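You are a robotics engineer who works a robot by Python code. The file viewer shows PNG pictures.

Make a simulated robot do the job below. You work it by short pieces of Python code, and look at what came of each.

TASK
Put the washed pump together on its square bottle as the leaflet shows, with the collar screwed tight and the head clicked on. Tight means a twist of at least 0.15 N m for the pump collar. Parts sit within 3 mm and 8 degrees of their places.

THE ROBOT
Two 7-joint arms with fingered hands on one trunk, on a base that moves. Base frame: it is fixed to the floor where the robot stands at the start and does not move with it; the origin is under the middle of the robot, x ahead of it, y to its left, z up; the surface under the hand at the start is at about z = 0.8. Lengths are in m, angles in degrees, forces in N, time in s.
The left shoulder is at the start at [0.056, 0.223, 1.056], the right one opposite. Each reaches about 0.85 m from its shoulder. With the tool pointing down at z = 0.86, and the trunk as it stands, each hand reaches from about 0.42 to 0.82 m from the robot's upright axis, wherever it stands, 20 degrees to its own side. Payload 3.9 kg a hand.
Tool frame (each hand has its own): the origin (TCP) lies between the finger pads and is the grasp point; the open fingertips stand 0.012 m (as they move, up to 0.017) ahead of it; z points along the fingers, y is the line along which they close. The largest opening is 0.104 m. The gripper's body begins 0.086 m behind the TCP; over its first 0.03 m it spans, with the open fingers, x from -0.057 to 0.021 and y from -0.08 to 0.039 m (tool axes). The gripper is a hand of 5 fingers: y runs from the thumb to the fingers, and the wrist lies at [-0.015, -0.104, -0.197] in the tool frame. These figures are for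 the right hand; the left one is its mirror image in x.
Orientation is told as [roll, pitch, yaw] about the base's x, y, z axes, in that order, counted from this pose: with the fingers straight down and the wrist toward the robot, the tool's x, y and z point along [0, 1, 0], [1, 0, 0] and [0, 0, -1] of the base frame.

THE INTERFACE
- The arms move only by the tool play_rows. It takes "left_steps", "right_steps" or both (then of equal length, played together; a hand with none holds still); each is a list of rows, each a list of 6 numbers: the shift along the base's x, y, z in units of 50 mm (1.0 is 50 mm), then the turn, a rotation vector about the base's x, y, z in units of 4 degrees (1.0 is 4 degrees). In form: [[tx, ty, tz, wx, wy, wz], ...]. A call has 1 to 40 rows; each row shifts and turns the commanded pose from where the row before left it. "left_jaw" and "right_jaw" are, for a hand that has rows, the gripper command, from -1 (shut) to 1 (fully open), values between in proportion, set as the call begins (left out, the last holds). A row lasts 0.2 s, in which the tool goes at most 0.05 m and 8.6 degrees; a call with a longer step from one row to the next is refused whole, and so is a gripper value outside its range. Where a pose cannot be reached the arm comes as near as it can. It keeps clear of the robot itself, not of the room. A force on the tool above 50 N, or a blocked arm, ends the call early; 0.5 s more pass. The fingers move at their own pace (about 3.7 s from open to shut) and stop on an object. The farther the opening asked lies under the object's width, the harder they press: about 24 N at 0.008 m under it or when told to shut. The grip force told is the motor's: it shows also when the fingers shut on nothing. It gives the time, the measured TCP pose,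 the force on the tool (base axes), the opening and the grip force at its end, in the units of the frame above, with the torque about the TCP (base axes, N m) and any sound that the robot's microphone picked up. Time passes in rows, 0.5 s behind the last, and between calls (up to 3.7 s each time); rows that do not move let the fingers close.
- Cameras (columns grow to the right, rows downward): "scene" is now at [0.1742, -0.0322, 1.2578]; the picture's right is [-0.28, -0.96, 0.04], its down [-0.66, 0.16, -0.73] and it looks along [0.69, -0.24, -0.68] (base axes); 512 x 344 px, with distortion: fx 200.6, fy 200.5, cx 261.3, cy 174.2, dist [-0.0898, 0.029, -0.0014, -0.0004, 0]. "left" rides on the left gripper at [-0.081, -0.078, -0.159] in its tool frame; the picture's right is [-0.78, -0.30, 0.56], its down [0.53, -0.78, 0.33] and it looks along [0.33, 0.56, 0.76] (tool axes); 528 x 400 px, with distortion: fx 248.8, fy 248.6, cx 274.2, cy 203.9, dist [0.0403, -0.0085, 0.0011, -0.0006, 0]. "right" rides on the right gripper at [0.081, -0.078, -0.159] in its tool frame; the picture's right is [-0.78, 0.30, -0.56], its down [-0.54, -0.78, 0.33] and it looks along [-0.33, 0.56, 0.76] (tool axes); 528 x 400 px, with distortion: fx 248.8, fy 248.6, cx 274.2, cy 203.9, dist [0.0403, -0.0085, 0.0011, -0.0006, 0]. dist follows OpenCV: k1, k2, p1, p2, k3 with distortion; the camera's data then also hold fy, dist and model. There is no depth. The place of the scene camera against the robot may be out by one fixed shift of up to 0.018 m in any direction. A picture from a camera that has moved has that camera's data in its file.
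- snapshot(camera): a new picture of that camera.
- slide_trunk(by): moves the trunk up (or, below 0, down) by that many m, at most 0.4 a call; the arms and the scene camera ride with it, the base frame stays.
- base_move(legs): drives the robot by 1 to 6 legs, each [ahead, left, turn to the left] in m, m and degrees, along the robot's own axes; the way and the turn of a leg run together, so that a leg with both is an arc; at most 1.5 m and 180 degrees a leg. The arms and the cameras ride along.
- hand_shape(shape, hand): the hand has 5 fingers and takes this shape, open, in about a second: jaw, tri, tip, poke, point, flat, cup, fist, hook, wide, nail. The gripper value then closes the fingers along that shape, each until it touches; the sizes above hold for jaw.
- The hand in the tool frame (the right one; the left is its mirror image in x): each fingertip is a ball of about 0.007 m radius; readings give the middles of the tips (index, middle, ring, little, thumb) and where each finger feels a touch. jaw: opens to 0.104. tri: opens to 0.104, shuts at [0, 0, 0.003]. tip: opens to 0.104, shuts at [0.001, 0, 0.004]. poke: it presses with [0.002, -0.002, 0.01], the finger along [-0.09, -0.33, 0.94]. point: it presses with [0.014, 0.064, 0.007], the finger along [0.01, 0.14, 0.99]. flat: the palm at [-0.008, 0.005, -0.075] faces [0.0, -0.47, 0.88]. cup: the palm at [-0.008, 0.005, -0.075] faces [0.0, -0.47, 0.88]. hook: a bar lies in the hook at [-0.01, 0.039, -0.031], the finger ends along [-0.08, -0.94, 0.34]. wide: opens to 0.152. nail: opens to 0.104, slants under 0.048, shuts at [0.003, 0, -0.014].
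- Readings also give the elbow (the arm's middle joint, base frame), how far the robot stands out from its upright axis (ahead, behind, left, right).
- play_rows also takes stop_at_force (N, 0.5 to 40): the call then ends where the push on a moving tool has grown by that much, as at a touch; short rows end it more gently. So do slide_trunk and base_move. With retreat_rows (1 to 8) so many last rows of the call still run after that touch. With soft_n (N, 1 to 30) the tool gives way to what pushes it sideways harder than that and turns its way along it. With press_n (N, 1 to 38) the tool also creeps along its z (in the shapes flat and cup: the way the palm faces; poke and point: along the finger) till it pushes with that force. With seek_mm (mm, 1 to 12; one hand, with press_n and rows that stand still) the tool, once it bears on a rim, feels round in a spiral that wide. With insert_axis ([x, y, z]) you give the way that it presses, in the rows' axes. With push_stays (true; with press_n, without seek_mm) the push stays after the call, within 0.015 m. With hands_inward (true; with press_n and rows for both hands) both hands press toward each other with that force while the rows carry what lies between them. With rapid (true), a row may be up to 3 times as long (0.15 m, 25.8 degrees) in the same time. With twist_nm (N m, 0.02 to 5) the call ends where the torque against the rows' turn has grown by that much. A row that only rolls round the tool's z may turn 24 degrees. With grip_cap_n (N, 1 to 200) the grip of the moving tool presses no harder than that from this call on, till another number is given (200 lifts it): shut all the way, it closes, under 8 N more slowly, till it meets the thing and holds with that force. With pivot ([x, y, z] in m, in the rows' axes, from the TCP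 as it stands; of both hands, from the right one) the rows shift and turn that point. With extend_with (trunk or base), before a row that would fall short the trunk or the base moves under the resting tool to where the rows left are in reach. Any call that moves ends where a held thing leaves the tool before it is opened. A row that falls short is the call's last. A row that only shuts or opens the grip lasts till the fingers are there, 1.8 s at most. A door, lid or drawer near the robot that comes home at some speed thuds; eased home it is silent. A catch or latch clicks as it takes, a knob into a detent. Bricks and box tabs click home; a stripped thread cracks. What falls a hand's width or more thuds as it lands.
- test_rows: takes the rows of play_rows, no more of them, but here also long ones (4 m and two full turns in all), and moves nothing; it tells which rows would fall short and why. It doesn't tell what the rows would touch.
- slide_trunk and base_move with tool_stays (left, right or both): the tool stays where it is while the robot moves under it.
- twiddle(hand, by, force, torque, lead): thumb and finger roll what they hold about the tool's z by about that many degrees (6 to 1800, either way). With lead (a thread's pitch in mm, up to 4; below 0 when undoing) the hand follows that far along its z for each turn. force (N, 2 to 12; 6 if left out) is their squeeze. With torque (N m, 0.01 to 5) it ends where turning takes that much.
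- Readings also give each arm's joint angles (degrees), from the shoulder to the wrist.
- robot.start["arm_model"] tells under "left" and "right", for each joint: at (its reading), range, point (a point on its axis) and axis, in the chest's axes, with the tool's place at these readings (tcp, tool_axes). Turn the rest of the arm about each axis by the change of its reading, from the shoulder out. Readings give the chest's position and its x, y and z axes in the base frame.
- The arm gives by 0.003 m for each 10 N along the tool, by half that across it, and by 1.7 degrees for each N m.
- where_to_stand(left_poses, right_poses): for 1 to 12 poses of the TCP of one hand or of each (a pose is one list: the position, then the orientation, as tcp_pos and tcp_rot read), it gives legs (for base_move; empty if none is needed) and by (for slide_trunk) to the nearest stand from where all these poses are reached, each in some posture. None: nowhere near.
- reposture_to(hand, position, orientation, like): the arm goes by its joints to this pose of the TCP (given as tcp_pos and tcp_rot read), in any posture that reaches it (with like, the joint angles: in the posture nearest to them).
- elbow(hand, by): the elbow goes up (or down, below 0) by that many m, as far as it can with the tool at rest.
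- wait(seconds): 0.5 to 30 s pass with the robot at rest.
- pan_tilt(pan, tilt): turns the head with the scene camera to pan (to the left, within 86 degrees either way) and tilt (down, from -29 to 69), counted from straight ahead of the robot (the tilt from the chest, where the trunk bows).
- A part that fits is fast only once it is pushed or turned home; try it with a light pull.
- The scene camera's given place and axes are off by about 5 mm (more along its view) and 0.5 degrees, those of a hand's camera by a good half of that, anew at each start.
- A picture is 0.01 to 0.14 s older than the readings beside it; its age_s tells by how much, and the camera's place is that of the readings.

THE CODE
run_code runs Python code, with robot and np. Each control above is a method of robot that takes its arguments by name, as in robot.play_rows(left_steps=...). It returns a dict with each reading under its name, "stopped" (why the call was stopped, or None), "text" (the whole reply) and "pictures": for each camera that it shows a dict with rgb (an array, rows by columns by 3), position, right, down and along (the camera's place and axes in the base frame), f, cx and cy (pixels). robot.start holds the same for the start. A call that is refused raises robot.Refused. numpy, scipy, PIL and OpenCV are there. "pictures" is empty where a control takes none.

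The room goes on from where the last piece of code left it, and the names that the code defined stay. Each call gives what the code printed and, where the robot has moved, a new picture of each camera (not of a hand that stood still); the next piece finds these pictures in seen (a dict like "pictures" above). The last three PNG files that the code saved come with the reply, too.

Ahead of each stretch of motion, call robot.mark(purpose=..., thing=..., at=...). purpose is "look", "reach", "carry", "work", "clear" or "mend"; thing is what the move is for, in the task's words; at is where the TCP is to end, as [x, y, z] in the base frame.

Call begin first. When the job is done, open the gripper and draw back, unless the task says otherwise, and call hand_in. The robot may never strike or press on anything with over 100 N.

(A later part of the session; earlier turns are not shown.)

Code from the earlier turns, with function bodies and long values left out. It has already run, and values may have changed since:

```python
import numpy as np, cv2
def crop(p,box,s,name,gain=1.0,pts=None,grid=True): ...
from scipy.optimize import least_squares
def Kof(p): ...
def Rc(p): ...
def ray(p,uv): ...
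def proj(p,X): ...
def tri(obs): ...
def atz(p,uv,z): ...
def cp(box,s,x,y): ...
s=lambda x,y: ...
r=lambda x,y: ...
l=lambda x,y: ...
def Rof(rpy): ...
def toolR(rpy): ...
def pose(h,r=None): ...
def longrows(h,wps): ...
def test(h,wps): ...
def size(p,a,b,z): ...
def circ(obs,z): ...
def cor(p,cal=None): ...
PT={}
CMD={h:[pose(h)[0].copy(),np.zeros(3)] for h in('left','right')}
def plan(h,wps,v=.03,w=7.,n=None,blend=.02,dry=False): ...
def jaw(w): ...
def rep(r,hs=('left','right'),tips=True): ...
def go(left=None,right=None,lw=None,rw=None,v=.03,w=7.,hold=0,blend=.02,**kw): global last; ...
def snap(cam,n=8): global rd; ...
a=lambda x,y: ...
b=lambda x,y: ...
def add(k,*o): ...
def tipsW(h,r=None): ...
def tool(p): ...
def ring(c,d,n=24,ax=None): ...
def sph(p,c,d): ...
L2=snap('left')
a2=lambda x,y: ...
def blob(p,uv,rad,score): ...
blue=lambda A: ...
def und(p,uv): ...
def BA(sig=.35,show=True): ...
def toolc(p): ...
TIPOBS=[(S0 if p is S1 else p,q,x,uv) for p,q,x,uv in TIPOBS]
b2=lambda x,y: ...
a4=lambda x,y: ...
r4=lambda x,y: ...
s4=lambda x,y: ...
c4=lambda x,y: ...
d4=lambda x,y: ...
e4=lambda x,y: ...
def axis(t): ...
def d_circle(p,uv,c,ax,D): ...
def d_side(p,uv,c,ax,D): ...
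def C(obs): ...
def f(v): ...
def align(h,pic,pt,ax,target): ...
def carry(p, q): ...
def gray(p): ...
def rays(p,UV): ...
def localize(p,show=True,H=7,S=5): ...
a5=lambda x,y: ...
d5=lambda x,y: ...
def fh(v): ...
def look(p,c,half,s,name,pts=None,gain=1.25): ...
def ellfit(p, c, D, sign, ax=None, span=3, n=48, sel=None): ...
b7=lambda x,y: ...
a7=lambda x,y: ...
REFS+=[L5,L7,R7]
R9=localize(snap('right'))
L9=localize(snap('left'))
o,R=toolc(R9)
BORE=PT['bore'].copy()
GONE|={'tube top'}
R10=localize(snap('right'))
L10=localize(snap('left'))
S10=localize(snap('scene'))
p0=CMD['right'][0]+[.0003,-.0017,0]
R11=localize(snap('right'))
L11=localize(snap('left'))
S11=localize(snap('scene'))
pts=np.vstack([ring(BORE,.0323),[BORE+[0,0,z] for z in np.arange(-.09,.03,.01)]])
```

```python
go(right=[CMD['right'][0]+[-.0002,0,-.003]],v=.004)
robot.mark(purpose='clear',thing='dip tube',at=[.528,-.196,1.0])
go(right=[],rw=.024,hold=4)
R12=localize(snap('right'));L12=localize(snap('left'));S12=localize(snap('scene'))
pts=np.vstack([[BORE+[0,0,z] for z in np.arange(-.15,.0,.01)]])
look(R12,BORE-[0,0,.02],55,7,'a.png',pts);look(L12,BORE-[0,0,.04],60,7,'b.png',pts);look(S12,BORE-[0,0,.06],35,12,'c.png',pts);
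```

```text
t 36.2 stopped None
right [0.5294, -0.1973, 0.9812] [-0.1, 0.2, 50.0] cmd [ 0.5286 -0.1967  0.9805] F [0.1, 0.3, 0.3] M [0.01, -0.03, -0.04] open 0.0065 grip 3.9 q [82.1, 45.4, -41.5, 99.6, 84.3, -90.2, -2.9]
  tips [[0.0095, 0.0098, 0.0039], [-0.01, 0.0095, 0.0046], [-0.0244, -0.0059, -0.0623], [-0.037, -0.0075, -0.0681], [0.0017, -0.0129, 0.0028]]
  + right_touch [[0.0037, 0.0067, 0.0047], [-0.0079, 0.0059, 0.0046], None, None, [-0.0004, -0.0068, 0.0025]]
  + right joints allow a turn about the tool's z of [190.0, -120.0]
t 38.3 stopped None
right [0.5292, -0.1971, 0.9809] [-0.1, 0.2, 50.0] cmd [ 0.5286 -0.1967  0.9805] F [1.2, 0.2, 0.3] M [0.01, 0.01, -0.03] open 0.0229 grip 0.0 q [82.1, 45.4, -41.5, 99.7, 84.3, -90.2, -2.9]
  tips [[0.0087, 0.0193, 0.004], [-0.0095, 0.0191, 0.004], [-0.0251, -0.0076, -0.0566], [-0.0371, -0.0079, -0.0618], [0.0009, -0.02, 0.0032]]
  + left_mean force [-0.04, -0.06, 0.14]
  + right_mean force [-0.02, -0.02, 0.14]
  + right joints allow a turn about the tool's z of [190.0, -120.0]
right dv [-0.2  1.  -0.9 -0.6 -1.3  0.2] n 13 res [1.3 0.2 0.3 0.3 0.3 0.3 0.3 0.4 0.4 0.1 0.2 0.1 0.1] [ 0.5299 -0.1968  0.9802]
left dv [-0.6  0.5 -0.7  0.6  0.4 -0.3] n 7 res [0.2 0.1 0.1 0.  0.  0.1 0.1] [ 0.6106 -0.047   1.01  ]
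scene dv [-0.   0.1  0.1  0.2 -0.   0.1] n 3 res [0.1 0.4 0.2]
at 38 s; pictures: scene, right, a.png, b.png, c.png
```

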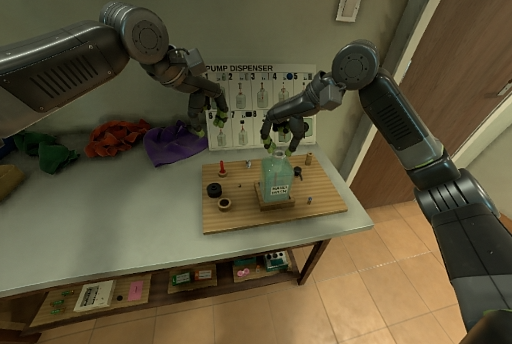

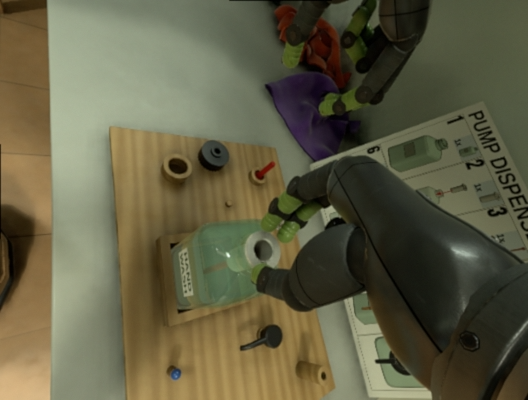

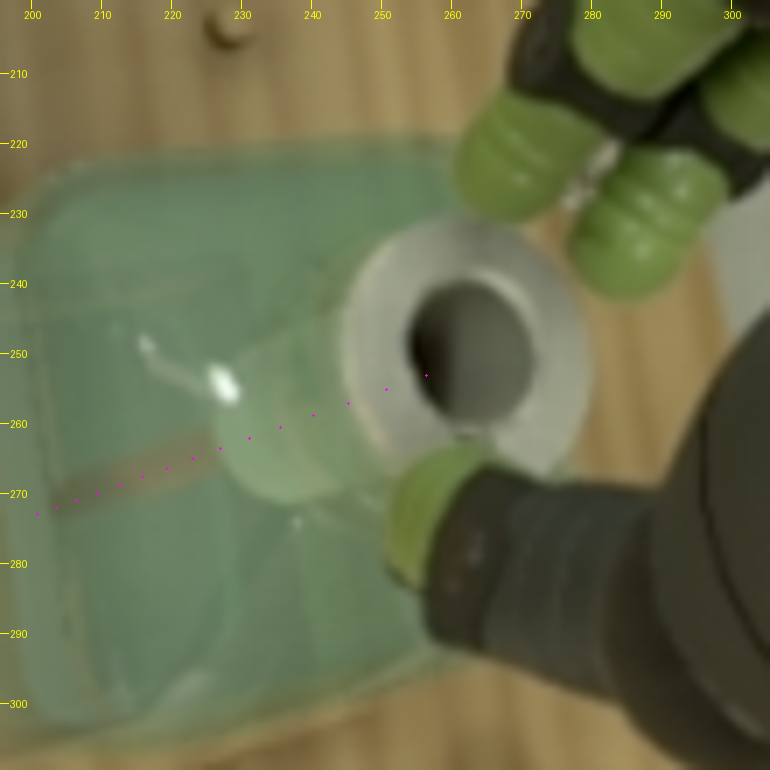

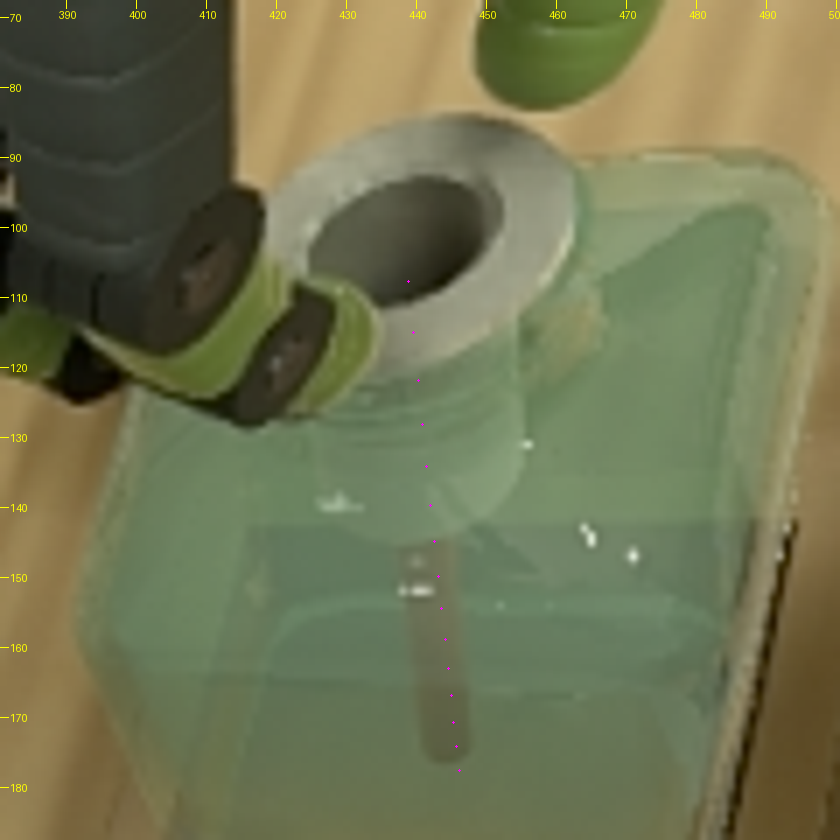

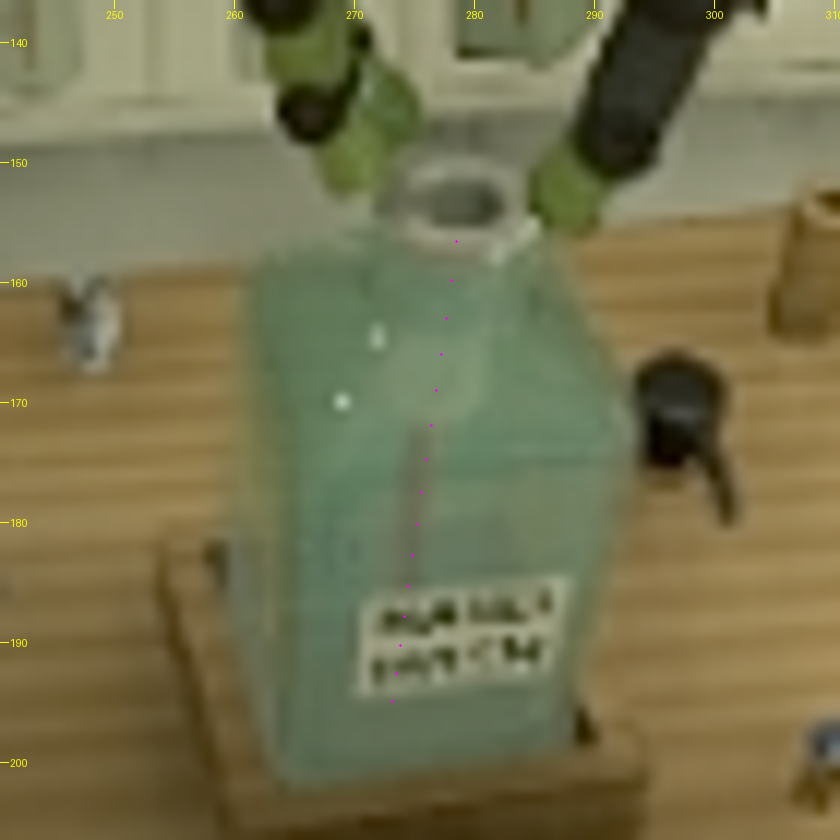

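```python
for p in(R10,R11,R12):
    for k,uv in p['obs']: add(k,(p,uv))
REFS+=[R10,R12]
BALL=PT['ball'].copy()
robot.mark(purpose='reach',thing='valve ball',at=[.477,-.2845,.841])
CMD['right'][0]=np.array([.5295,-.197,.9807])
go(right=[([.5295,-.197,1.0],[0,0,48]),([.485,-.28,.99],[0,0,20])],blend=.015)
last=robot.hand_shape(shape='tip',hand='right');rep(last,['right'])
go(right=[([.477,-.292,.96],[0,0,3]),([.477,-.2855,.866],[0,0,3])],rw=.026,v=.014,w=5)
R13=localize(snap('right'));L13=localize(snap('left'));S13=localize(snap('scene'))
o,R=toolc(R13);print('ball in tool',R.T@(BALL-o));T=o+np.array(last['right_fingertips'])[[0,4]]@R.T
for p,n,h,sc in((R13,'a.png',55,8),(L13,'b.png',35,12)): look(p,BALL+[0,0,.012],h,sc,n,np.vstack([sph(p,t,.014) for t in T]+[sph(p,BALL,.009)]))
```

```text
t 40.1 stopped None
right [0.4836, -0.278, 0.9893] [0.3, -0.3, 20.0] cmd [ 0.485 -0.28   0.99 ] F [0.1, -0.2, 0.6] M [0.02, 0.0, 0.0] open 0.0229 grip 0.1 q [79.2, 62.1, -38.2, 115.2, 78.3, -91.3, 25.1]
  tips [[0.0087, 0.0193, 0.004], [-0.0095, 0.0191, 0.004], [-0.0251, -0.0076, -0.0566], [-0.0371, -0.0079, -0.0618], [0.0009, -0.02, 0.0032]]
  + right joints allow a turn about the tool's z of [160.0, -180.0]
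t 41.0 stopped None
right [0.4835, -0.278, 0.9894] [0.3, -0.2, 20.0] cmd [ 0.485 -0.28   0.99 ] F [-0.1, -0.4, 0.2] M [0.02, -0.01, 0.01] open 0.0929 grip 0.1 q [79.2, 62.0, -38.2, 115.1, 78.3, -91.3, 25.0]
  tips [[0.0, 0.0575, 0.0032], [-0.0089, -0.0042, -0.0428], [-0.0251, -0.0076, -0.0566], [-0.0371, -0.0079, -0.0618], [-0.0003, -0.058, 0.0019]]
t 44.1 stopped None
right [0.4752, -0.283, 0.8662] [0.1, -0.1, 3.2] cmd [ 0.477  -0.2855  0.866 ] F [0.4, 0.1, 0.2] M [-0.03, 0.02, 0.05] open 0.0257 grip 0.0 q [61.6, 67.5, -44.5, 125.5, 57.2, -80.3, 47.0]
  tips [[0.0004, 0.0199, 0.0036], [-0.0091, -0.0036, -0.0467], [-0.0257, -0.0078, -0.0554], [-0.0362, -0.0079, -0.0613], [0.0001, -0.0204, 0.0029]]
  + right joints allow a turn about the tool's z of [120.0, -210.0]
right dv [ 0.1 -0.5 -1.9 -1.5 -1.3  0.5] n 10 res [0.8 0.9 1.2 0.3 1.  0.2 0.9 1.  0.2 0.3] [ 0.4767 -0.2853  0.8656]
left dv [-0.5  0.7 -0.6  0.4  0.3 -1. ] n 8 res [0.2 0.1 0.1 0.1 0.1 0.2 0.  0.1] [ 0.6106 -0.047   1.0101]
scene dv [-0.1  0.1  0.1  0.   0.   0. ] n 8 res [0.2 0.2 0.2 0.2 0.  0.1 0.  0. ] 
ball in tool [ 0.0007 -0.      0.0281]
at 44 s; pictures: scene, right, a.png, b.png
```

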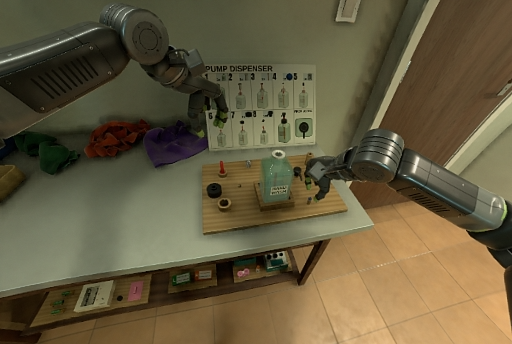

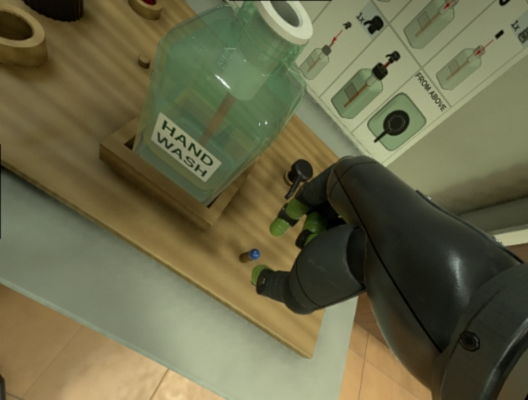

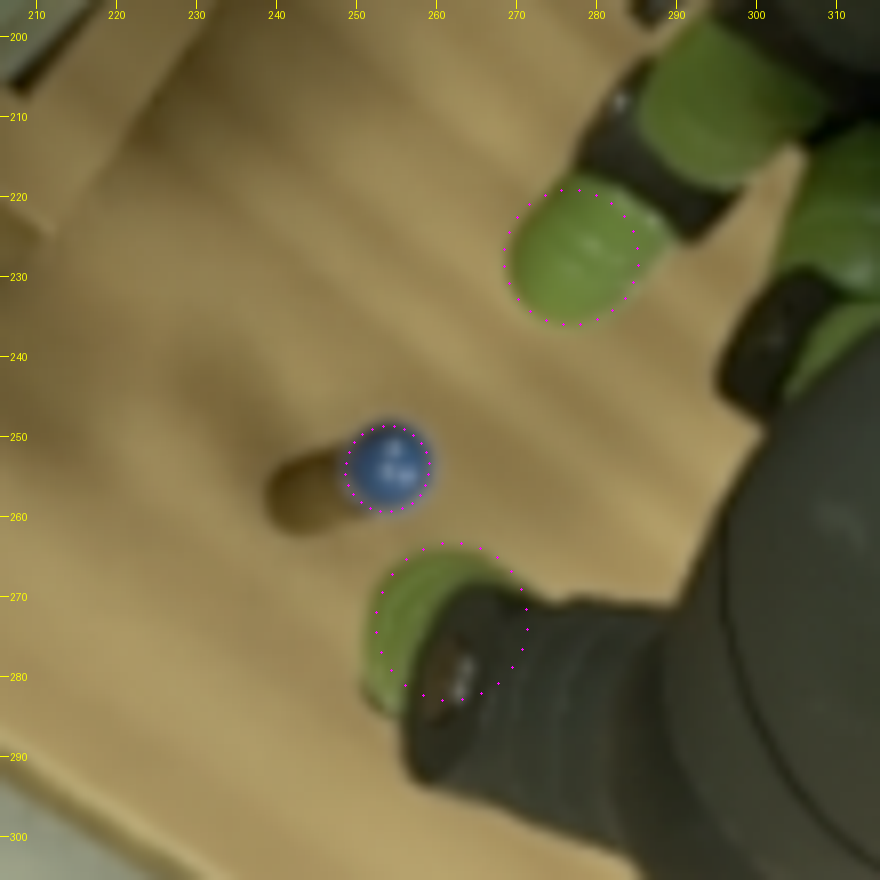

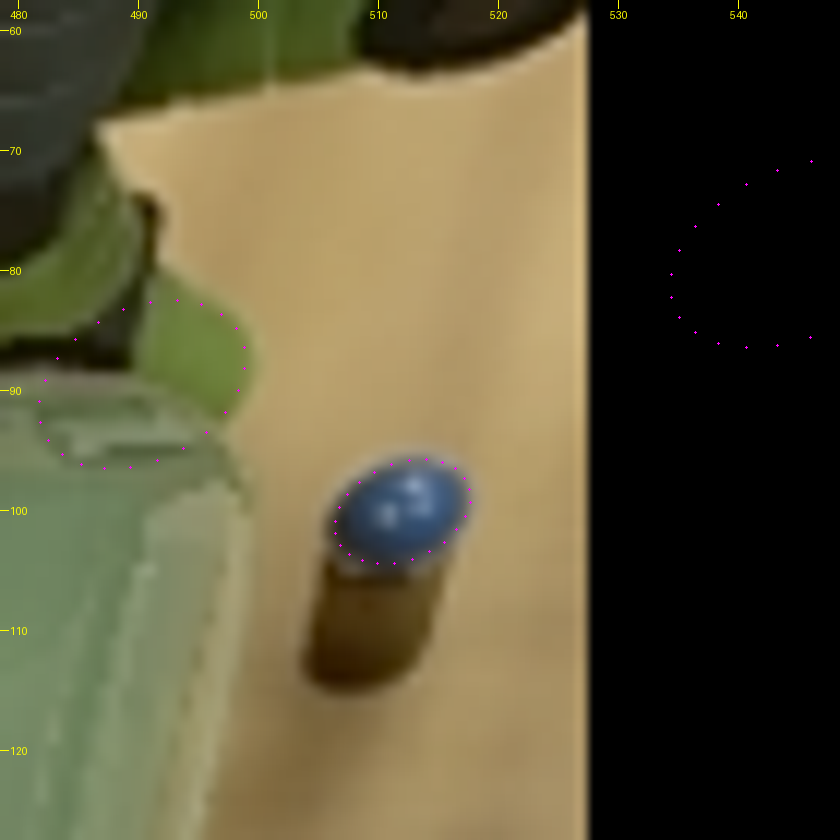

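```python
add('ball',(R13,blob(R13,(254,254),10,blue)[0]))
for k,uv in R13['obs']:
    if k!='ball': add(k,(R13,uv))
fr=np.array(last['right_fingertips']); f13=look(R13,BALL+[0,0,.012],55,8,'x.jpg')
TIPOBS.append((R13,R13,fr[0],f13(571,255)[1]));TIPOBS.append((R13,R13,fr[4],f13(446,630)[1]))
BA(show=['bore','ball','spring top','head top','piston top','collar top']);REFS+=[R13];BALL=PT['ball'].copy()
o,R=toolc(R13);bt=R.T@(BALL-o);print(bt)
go(right=[CMD['right'][0]+R@(bt-[.0005,-.0003,.0033])],v=.012,rw=.02,hold=1)
R14=localize(snap('right'));L14=localize(snap('left'));S14=localize(snap('scene'))
o,R=toolc(R14);print('ball in tool',R.T@(BALL-o));T=o+np.array(last['right_fingertips'])[[0,4]]@R.T
uv,ax=blob(R14,proj(cor(R14),BALL)[0],9,blue);print(uv,ax,proj(cor(R14),BALL),proj(cor(R14),T.mean(0)))
for p,n,h,sc in((R14,'a.png',35,12),(L14,'b.png',25,14),(S14,'c.png',18,20)): look(p,BALL,h,sc,n,np.vstack([sph(p,t,.014) for t in T]+[sph(p,BALL,.010)]))
```

```text
scene [2.5 0.3 3.7] [-0.07  0.13 -0.39] sd [1.7 1.7 1.4]
left [ 0.8 -0.5  1. ] [ 0.02 -0.18 -0.25] sd [0.5 0.5 0.7]
right [-0.7  0.4 -1.1] [-0.27 -0.12  0.17] sd [0.4 0.5 0.7]
piston top [ 0.6511 -0.0682  0.8697] [0.6 0.5 0.9] [0.5 0.3 0.1 0.3 0.1 0.2 0.  0.  0.6]
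collar top [ 0.5798 -0.0345  0.8418] [0.6 0.5 1. ] [0.1 0.4 0.2 0.1 0.4 0.1 0.1 0.1 0.2]
spring top [ 0.6699 -0.1556  0.8392] [0.9 0.6 1.2] [0.5 0.6 0.4 0.5 0.4 0.2]
ball [ 0.4772 -0.2846  0.8379] [0.5 0.4 0.9] [0.1 0.2 0.2 0.1 0.3 0.4 0.1 0.3 0.3 0.1 0.1 0.2]
head top [ 0.5914 -0.2948  0.8464] [0.7 0.4 1.1] [0.4 0.5 0.2 0.2 0.2 0.1 0.2 0.8 0.3]
bore [ 0.5281 -0.1967  0.969 ] [0.5 0.4 0.8] [0. 0.]
tips [0.6 1.  0.9 0.3 0.5 0.9 0.2 0.8 1.3 0.5 1.5 0.5 0.9]
[0.0003 0.0007 0.0289]
t 45.5 stopped None
right [0.4777, -0.2852, 0.8419] [0.1, -0.1, 3.2] cmd [ 0.4781 -0.2856  0.8404] F [0.2, 0.0, -0.5] M [-0.03, 0.0, 0.01] open 0.0193 grip 0.1 q [58.2, 67.8, -45.8, 125.0, 53.9, -76.8, 47.5]
  tips [[0.0009, 0.0166, 0.0037], [-0.0091, -0.0036, -0.0467], [-0.0257, -0.0078, -0.0554], [-0.0365, -0.0084, -0.0625], [0.0, -0.0185, 0.003]]
  + right joints allow a turn about the tool's z of [120.0, -210.0]
right dv [ 0.1 -0.7 -0.8  0.7 -0.1 -2.1] n 10 res [0.1 0.1 0.5 0.1 0.3 0.2 1.5 0.6 0.4 0.2] [ 0.478  -0.2859  0.8414]
left dv [-0.5  0.6 -0.7  0.5  0.3 -1.1] n 8 res [0.1 0.1 0.1 0.1 0.1 0.2 0.  0.1] [ 0.6106 -0.0471  1.01  ]
scene dv [-0.1  0.1  0.1  0.1  0.1  0. ] n 8 res [0.2 0.2 0.3 0.2 0.  0.1 0.  0.1] 
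ball in tool [ 0.0014 -0.0007  0.0036]
(268.45894622802734, 249.1260929107666) [10.7196 11.1476] [[268.3864 249.2577]] [[269.3402 250.0352]]
at 46 s; pictures: scene, right, a.png, b.png, c.png
```

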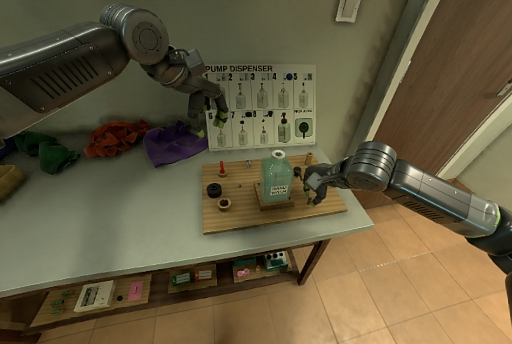

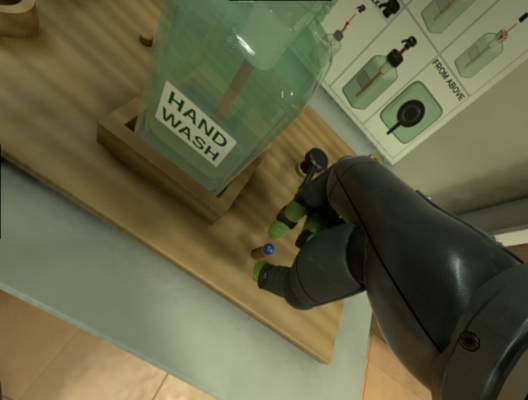

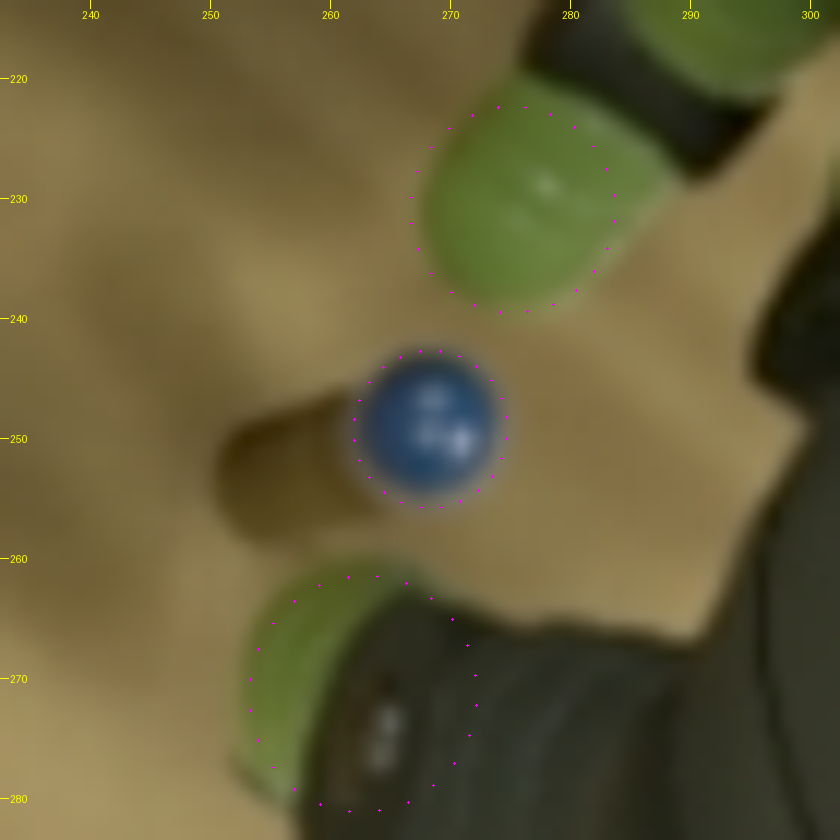

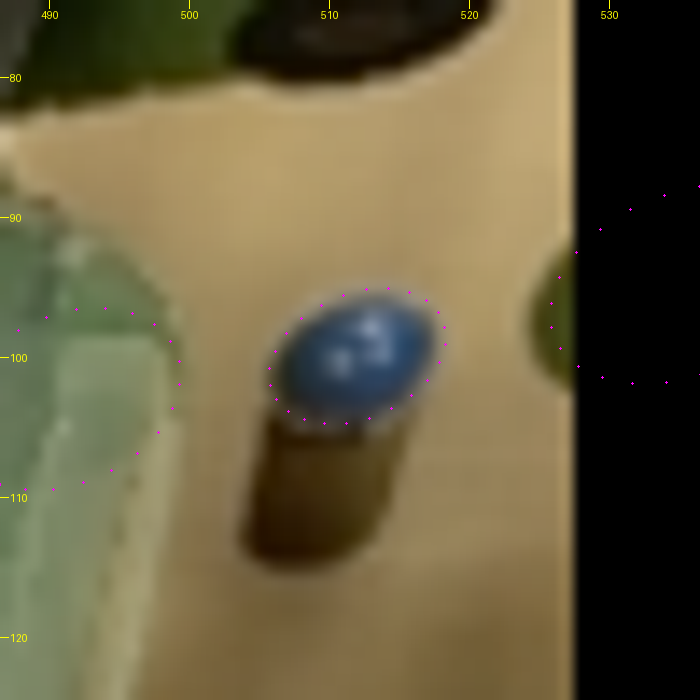

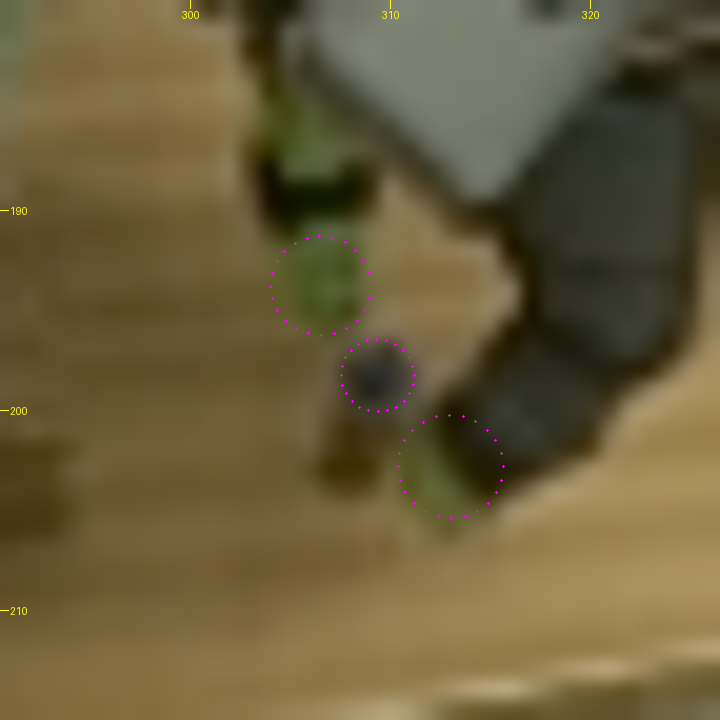

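```python
go(right=[],rw=0,hold=3,grip_cap_n=3)
R15=localize(snap('right'))
look(R15,BALL,35,12,'a.png',sph(R15,BALL,.010));
```

```text
t 46.9 stopped None
right [0.4776, -0.2852, 0.842] [0.1, -0.1, 3.2] cmd [ 0.4781 -0.2856  0.8404] F [0.7, 0.7, 0.2] M [0.0, 0.01, -0.01] open 0.007 grip 3.5 q [58.2, 67.8, -45.8, 125.1, 53.9, -76.8, 47.5]
  tips [[0.0008, 0.0113, 0.004], [-0.0084, -0.0043, -0.0522], [-0.0252, -0.006, -0.0601], [-0.0373, -0.0063, -0.0665], [0.0006, -0.0102, 0.0031]]
  + left_mean force [0.13, 0.19, -0.16]
  + right_mean force [0.08, -0.07, -0.1]
  + right_touch [[0.001, 0.0067, 0.0043], None, None, None, [0.0003, -0.004, 0.0032]]
  + right joints allow a turn about the tool's z of [120.0, -210.0]
right dv [ 0.2 -0.6 -0.8  0.5 -0.2 -2. ] n 9 res [0.1 0.6 0.1 0.3 0.1 1.5 0.7 0.3 0.2] [ 0.4779 -0.286   0.8416]
at 47 s; pictures: scene, right, a.png
```

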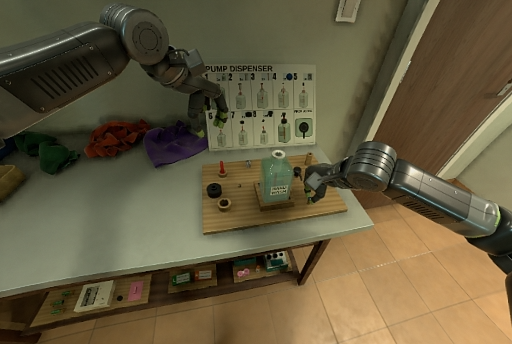

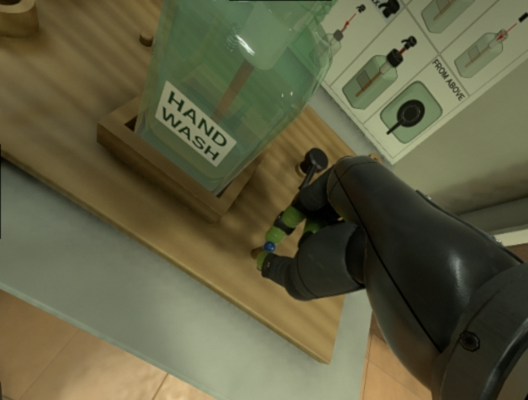

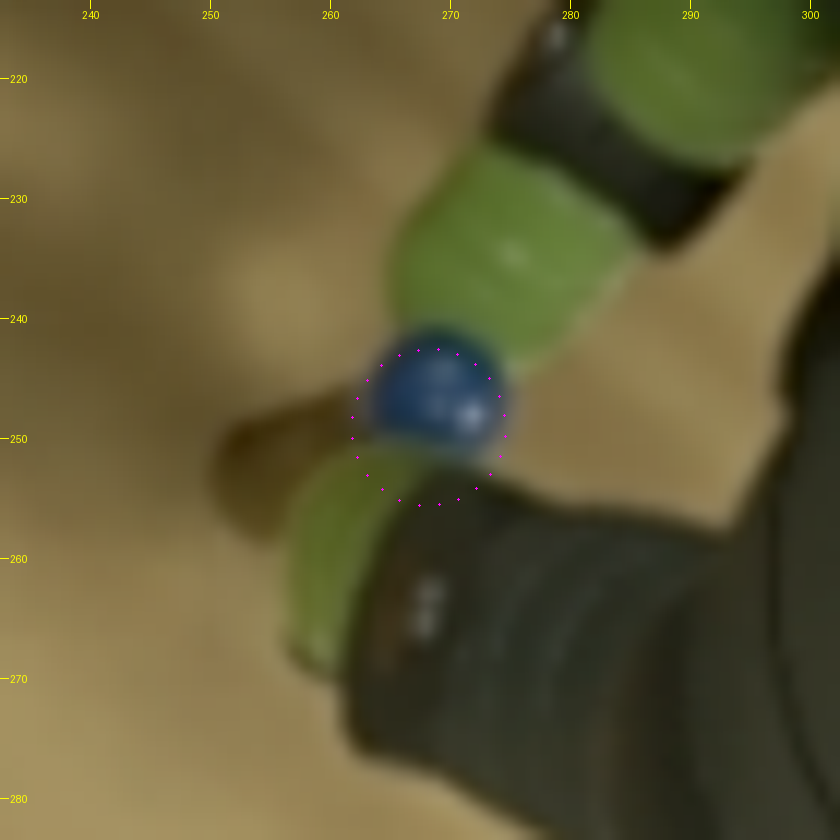

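```python
def borefit(p,z=.969):
    c=BORE.copy()
    for it in range(2):
        E=ellfit(p,c,.0323,-1); so=least_squares(lambda v:[d_circle(q,u,[v[0],v[1],z],None,v[2]) for q,u in E],[*c[:2],.0323],x_scale=.001,diff_step=1e-4,loss='cauchy',f_scale=.3); c=np.r_[so.x[:2],z]
    print('bore',so.x,np.median(abs(so.fun)).round(2)); return c
BORE=borefit(L14);GONE|={'ball'}
robot.mark(purpose='carry',thing='valve ball',at=[float(x) for x in BORE+[0,0,.012]])
CMD['right'][0]=np.array([.4778,-.2858,.8415])
tg=BORE+[0,0,.0145]-toolR([0,0,25])@[.0007,.0010,0]
go(right=[([.478,-.288,.95],[0,0,3]),([.485,-.275,1.003],[0,0,10]),(tg+[0,0,.016],[0,0,25]),(tg,[0,0,25])],v=.027,blend=.025,hold=1)
R16=localize(snap('right'));L16=localize(snap('left'));S16=localize(snap('scene'))
o,R=toolc(R16);bw=o+R@[.0007,.0013,.0037];print(bw,BORE)
for p,n,h,sc in((R16,'a.png',35,10),(L16,'b.png',40,9),(S16,'c.png',18,16)): look(p,bw,h,sc,n,np.vstack([sph(p,[*BORE[:2],bw[2]],.010),ring(BORE,.0323)]))
```

```text
bore [ 0.5287 -0.1956  0.0321] 0.11
t 49.7 stopped None
right [0.5277, -0.1981, 0.9815] [0.0, -0.1, 24.9] cmd [ 0.5281 -0.1966  0.9835] F [-0.9, -0.4, -0.6] M [0.01, -0.01, 0.0] open 0.0052 grip 3.1 q [83.0, 46.1, -44.1, 108.5, 70.1, -93.0, 25.9]
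  tips [[0.0008, 0.0113, 0.004], [-0.0079, -0.0042, -0.0534], [-0.0252, -0.006, -0.0601], [-0.0373, -0.0063, -0.0665], [0.0006, -0.0102, 0.0031]]
  + right_touch [[0.0002, 0.0067, 0.0037], None, None, None, [0.0006, -0.0043, 0.0032]]
  + right joints allow a turn about the tool's z of [170.0, -150.0]
right dv [ 0.  -1.1 -0.   0.3  0.7 -0.1] n 13 res [1.3 0.1 0.4 0.1 0.4 0.7 1.2 0.2 0.1 0.5 0.1 0.3 0.3] [ 0.529  -0.1981  0.981 ]
left dv [-0.1 -0.6 -0.9 -0.3  0.2  0.3] n 7 res [0.4 0.3 0.1 0.3 0.1 0.1 0.1] [ 0.6104 -0.0471  1.0103]
scene dv [-0.1  0.1  0.   0.1  0.1  0.2] n 4 res [0.  0.4 0.2 0.1] 
[ 0.5298 -0.1969  0.9773] [ 0.5287 -0.1956  0.969 ]
at 50 s; pictures: scene, right, a.png, b.png, c.png
```

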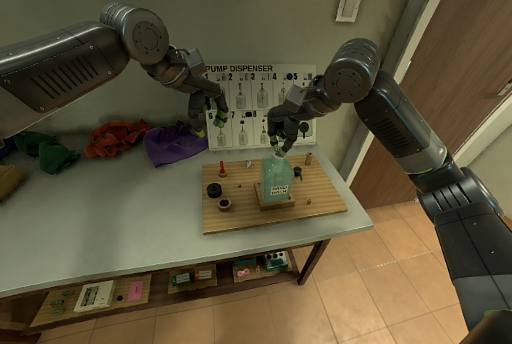

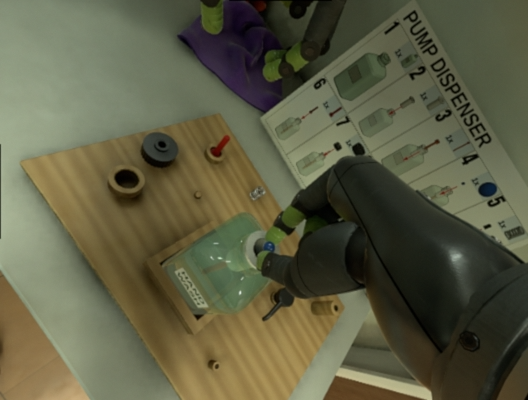

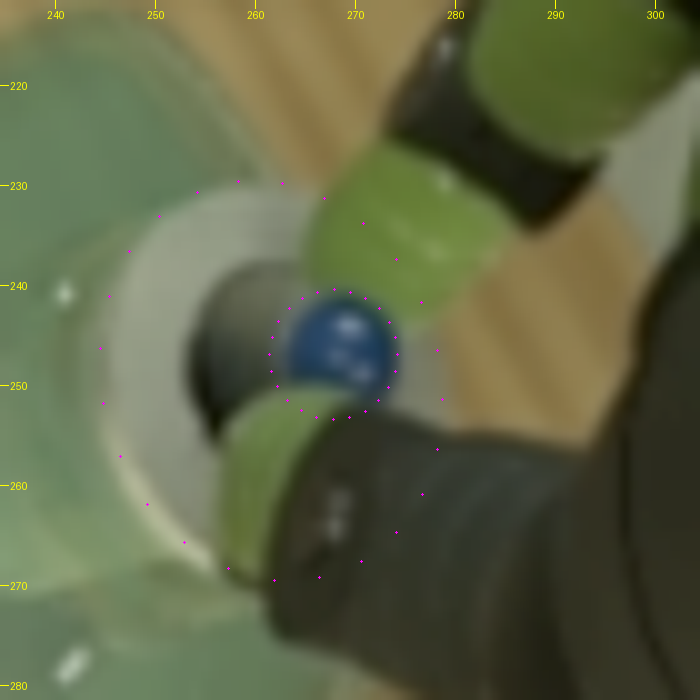

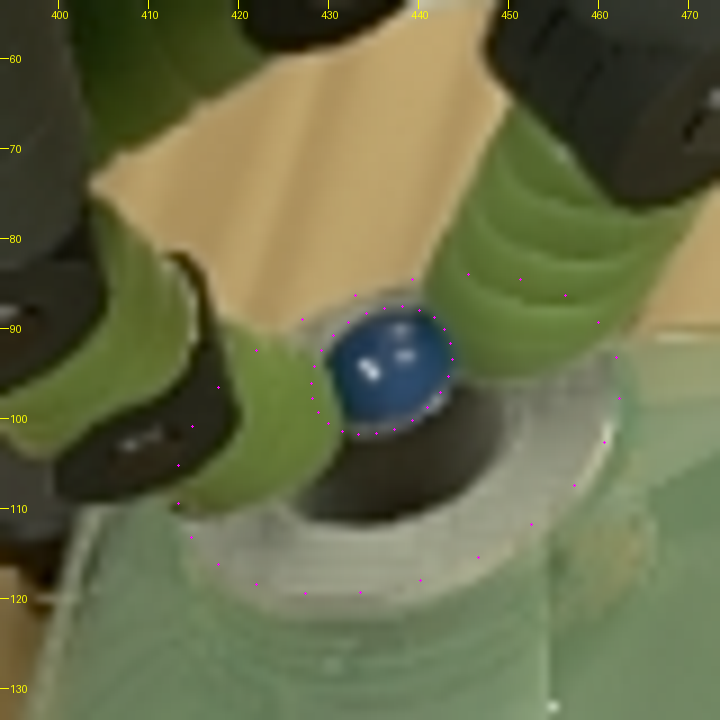

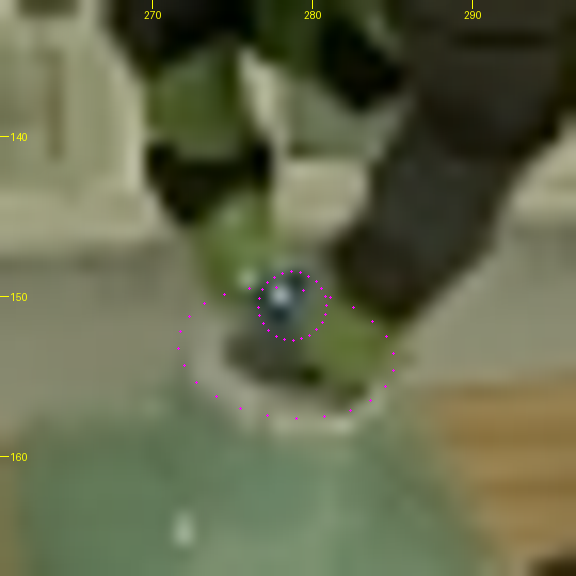

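```python
robot.mark(purpose='clear',thing='valve ball',at=[.59,-.33,1.0])
go(right=[],rw=.02,hold=3)
R17=localize(snap('right'));L17=localize(snap('left'))
for p,n,h,sc in((R17,'a.png',60,6),(L17,'b.png',80,5)): look(p,BORE,h,sc,n)
```

```text
t 51.3 stopped None
right [0.5279, -0.1978, 0.9814] [0.0, -0.1, 24.9] cmd [ 0.5281 -0.1966  0.9835] F [-0.4, -0.3, 0.4] M [-0.03, 0.03, 0.0] open 0.0183 grip 0.1 q [83.0, 46.0, -44.1, 108.4, 70.1, -93.1, 26.0]
  tips [[-0.0004, 0.0176, 0.0037], [-0.0081, -0.0041, -0.0471], [-0.0246, -0.007, -0.056], [-0.0359, -0.0076, -0.0619], [0.0001, -0.0176, 0.0025]]
  + left_mean force [-0.16, 0.14, -0.05]
  + right_mean force [-0.11, -0.15, 0.16]
  + right joints allow a turn about the tool's z of [170.0, -150.0]
right dv [-0.1 -1.1 -0.   0.2  0.7 -0.4] n 13 res [1.3 0.1 0.5 0.  0.4 0.9 1.2 0.2 0.1 0.5 0.2 0.4 0.2] [ 0.529  -0.1978  0.9809]
left dv [ 0.  -0.8 -0.8 -0.2  0.3  0.3] n 7 res [0.5 0.1 0.1 0.1 0.1 0.  0.1] [ 0.6109 -0.0469  1.0102]
at 51 s; pictures: scene, right, a.png, b.png
```

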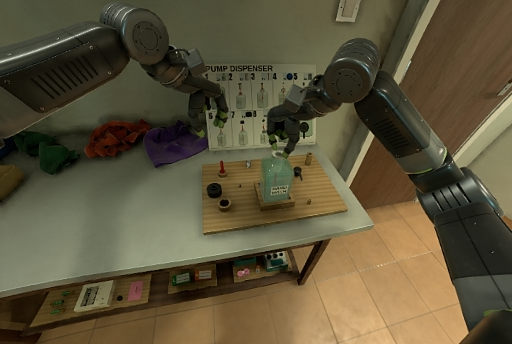

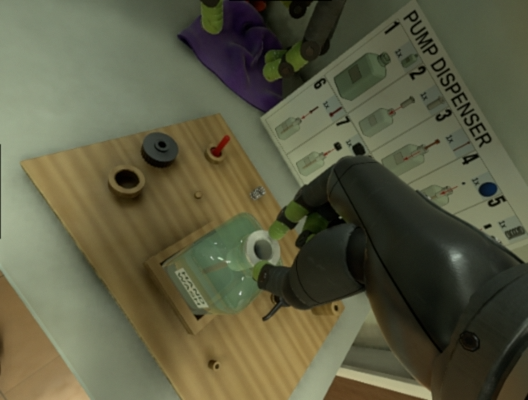

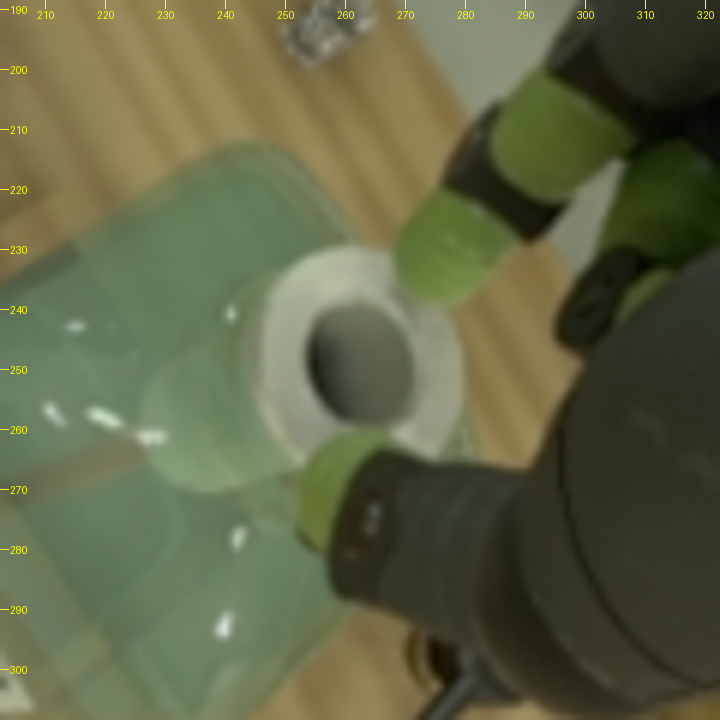

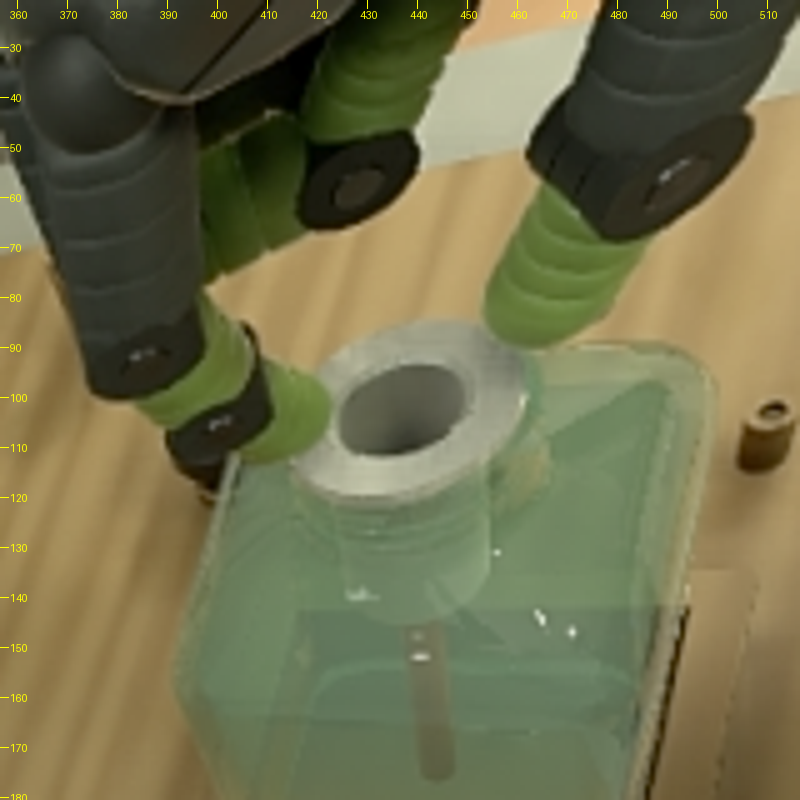

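```python
p0=CMD['right'][0]
robot.mark(purpose='clear',thing='valve ball',at=[.62,-.37,1.02])
go(right=[([p0[0],p0[1],1.015],[0,0,27]),([.62,-.37,1.02],[0,0,55])])
SP=PT['spring top'].copy()
for y in(-40,-45):
    rows,_=plan('left',[([.66,-.153,.97],[0,0,-38]),(SP+[0,0,.03],[0,0,y]),(SP,[0,0,y])]);print(robot.test_rows(left_steps=rows)['text'])
R18=localize(snap('right'));L18=localize(snap('left'))
for p,n in((L2,'a.png'),(R9,'b.png'),(L18,'c.png')): look(p,SP-[0,0,.012],18,16,n,np.vstack([ring(SP,.0145),ring([*SP[:2],.8158],.0145)]))
```

```text
t 53.7 stopped None
right [0.6211, -0.369, 1.0218] [0.1, -0.2, 55.0] cmd [ 0.62 -0.37  1.02] F [0.3, 0.4, 0.4] M [0.03, -0.02, -0.01] open 0.0183 grip 0.0 q [97.6, 41.3, -41.0, 49.3, 85.0, -100.0, -46.7]
  tips [[-0.0004, 0.0176, 0.0037], [-0.0081, -0.0041, -0.0471], [-0.0246, -0.007, -0.056], [-0.0359, -0.0076, -0.0619], [0.0001, -0.0176, 0.0025]]
  + right joints allow a turn about the tool's z of [170.0, -20.0]
every row is in reach
left fingertips at the last pose, as now bent (base frame): [[0.686, -0.181, 0.835], [0.697, -0.168, 0.835], [0.681, -0.132, 0.895], [0.687, -0.123, 0.901], [0.648, -0.137, 0.836]]
every row is in reach
left fingertips at the last pose, as now bent (base frame): [[0.684, -0.182, 0.835], [0.696, -0.17, 0.835], [0.683, -0.133, 0.895], [0.69, -0.125, 0.901], [0.65, -0.136, 0.836]]
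right dv [-0.3 -0.  -1.   0.2  0.7 -1.8] n 8 res [0.1 0.2 0.2 1.  0.6 0.3 0.1 0.1] [ 0.6202 -0.3701  1.0197]
left dv [ 0.  -0.9 -0.7 -0.3  0.4  0.6] n 10 res [0.3 0.1 0.2 0.  0.2 0.1 0.1 0.  1.  0. ] [ 0.611  -0.047   1.0103]
at 54 s; pictures: scene, right, a.png, b.png, c.png
```

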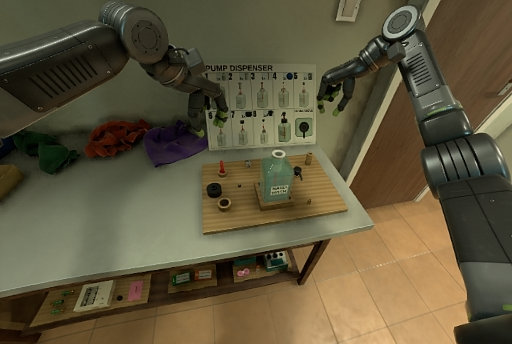

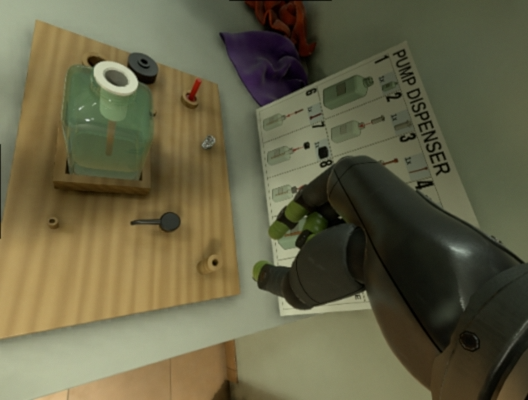

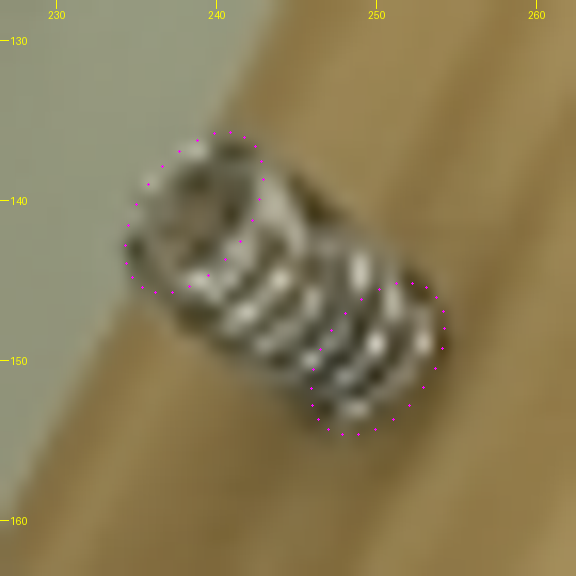

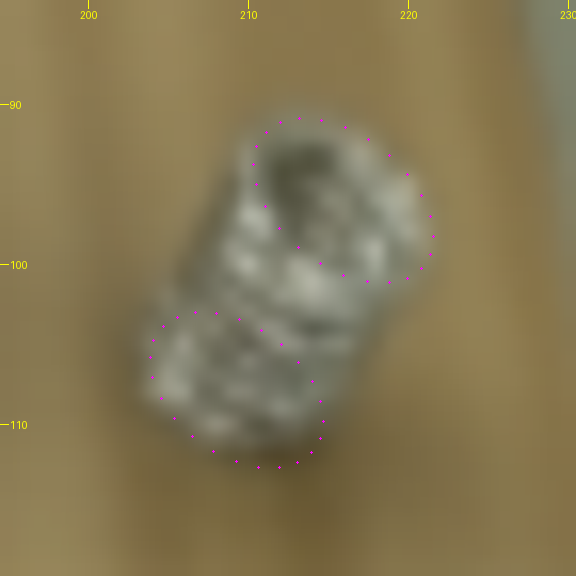

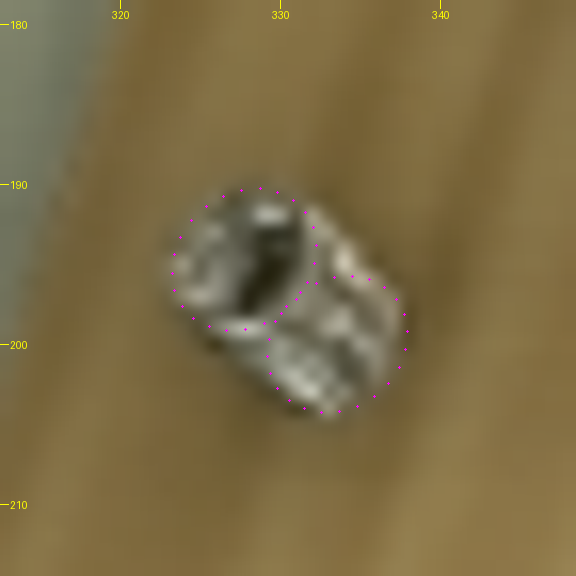

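```python
B1=borefit(L18);B2=borefit(R18);BORE=(B1+B2)/2
robot.mark(purpose='reach',thing='spring',at=[.67,-.156,.838])
CMD['left'][0]=np.array([.6107,-.0468,1.0102])
go(left=[([.662,-.156,.98],[0,0,-36])],lw=.028)
L19=localize(snap('left'))
look(L19,BORE,40,10,'a.png',gain=2.2);
```

```text
bore [ 0.5295 -0.1955  0.0322] 0.09
bore [ 0.5293 -0.1956  0.0324] 0.15
t 56.3 stopped None
left [0.6615, -0.1556, 0.9794] [0.3, 0.0, -36.3] cmd [ 0.662 -0.156  0.98 ] F [0.6, -0.1, -0.4] M [0.02, -0.01, -0.05] open 0.0282 grip 0.0 q [110.4, -15.1, -82.9, 29.7, 85.4, -64.7, 10.1]
  tips [[-0.0091, 0.021, 0.0043], [0.0074, 0.0213, 0.0037], [0.0252, -0.0073, -0.0551], [0.0361, -0.0082, -0.0618], [0.0001, -0.0224, 0.0028]]
  + left joints allow a turn about the tool's z of [10.0, -30.0]
left dv [ 1.  -1.  -0.7 -0.5 -0.6 -0.4] n 3 res [0.2 0.2 0.2] [ 0.6612 -0.1561  0.9798]
at 56 s; pictures: scene, left, a.png
```

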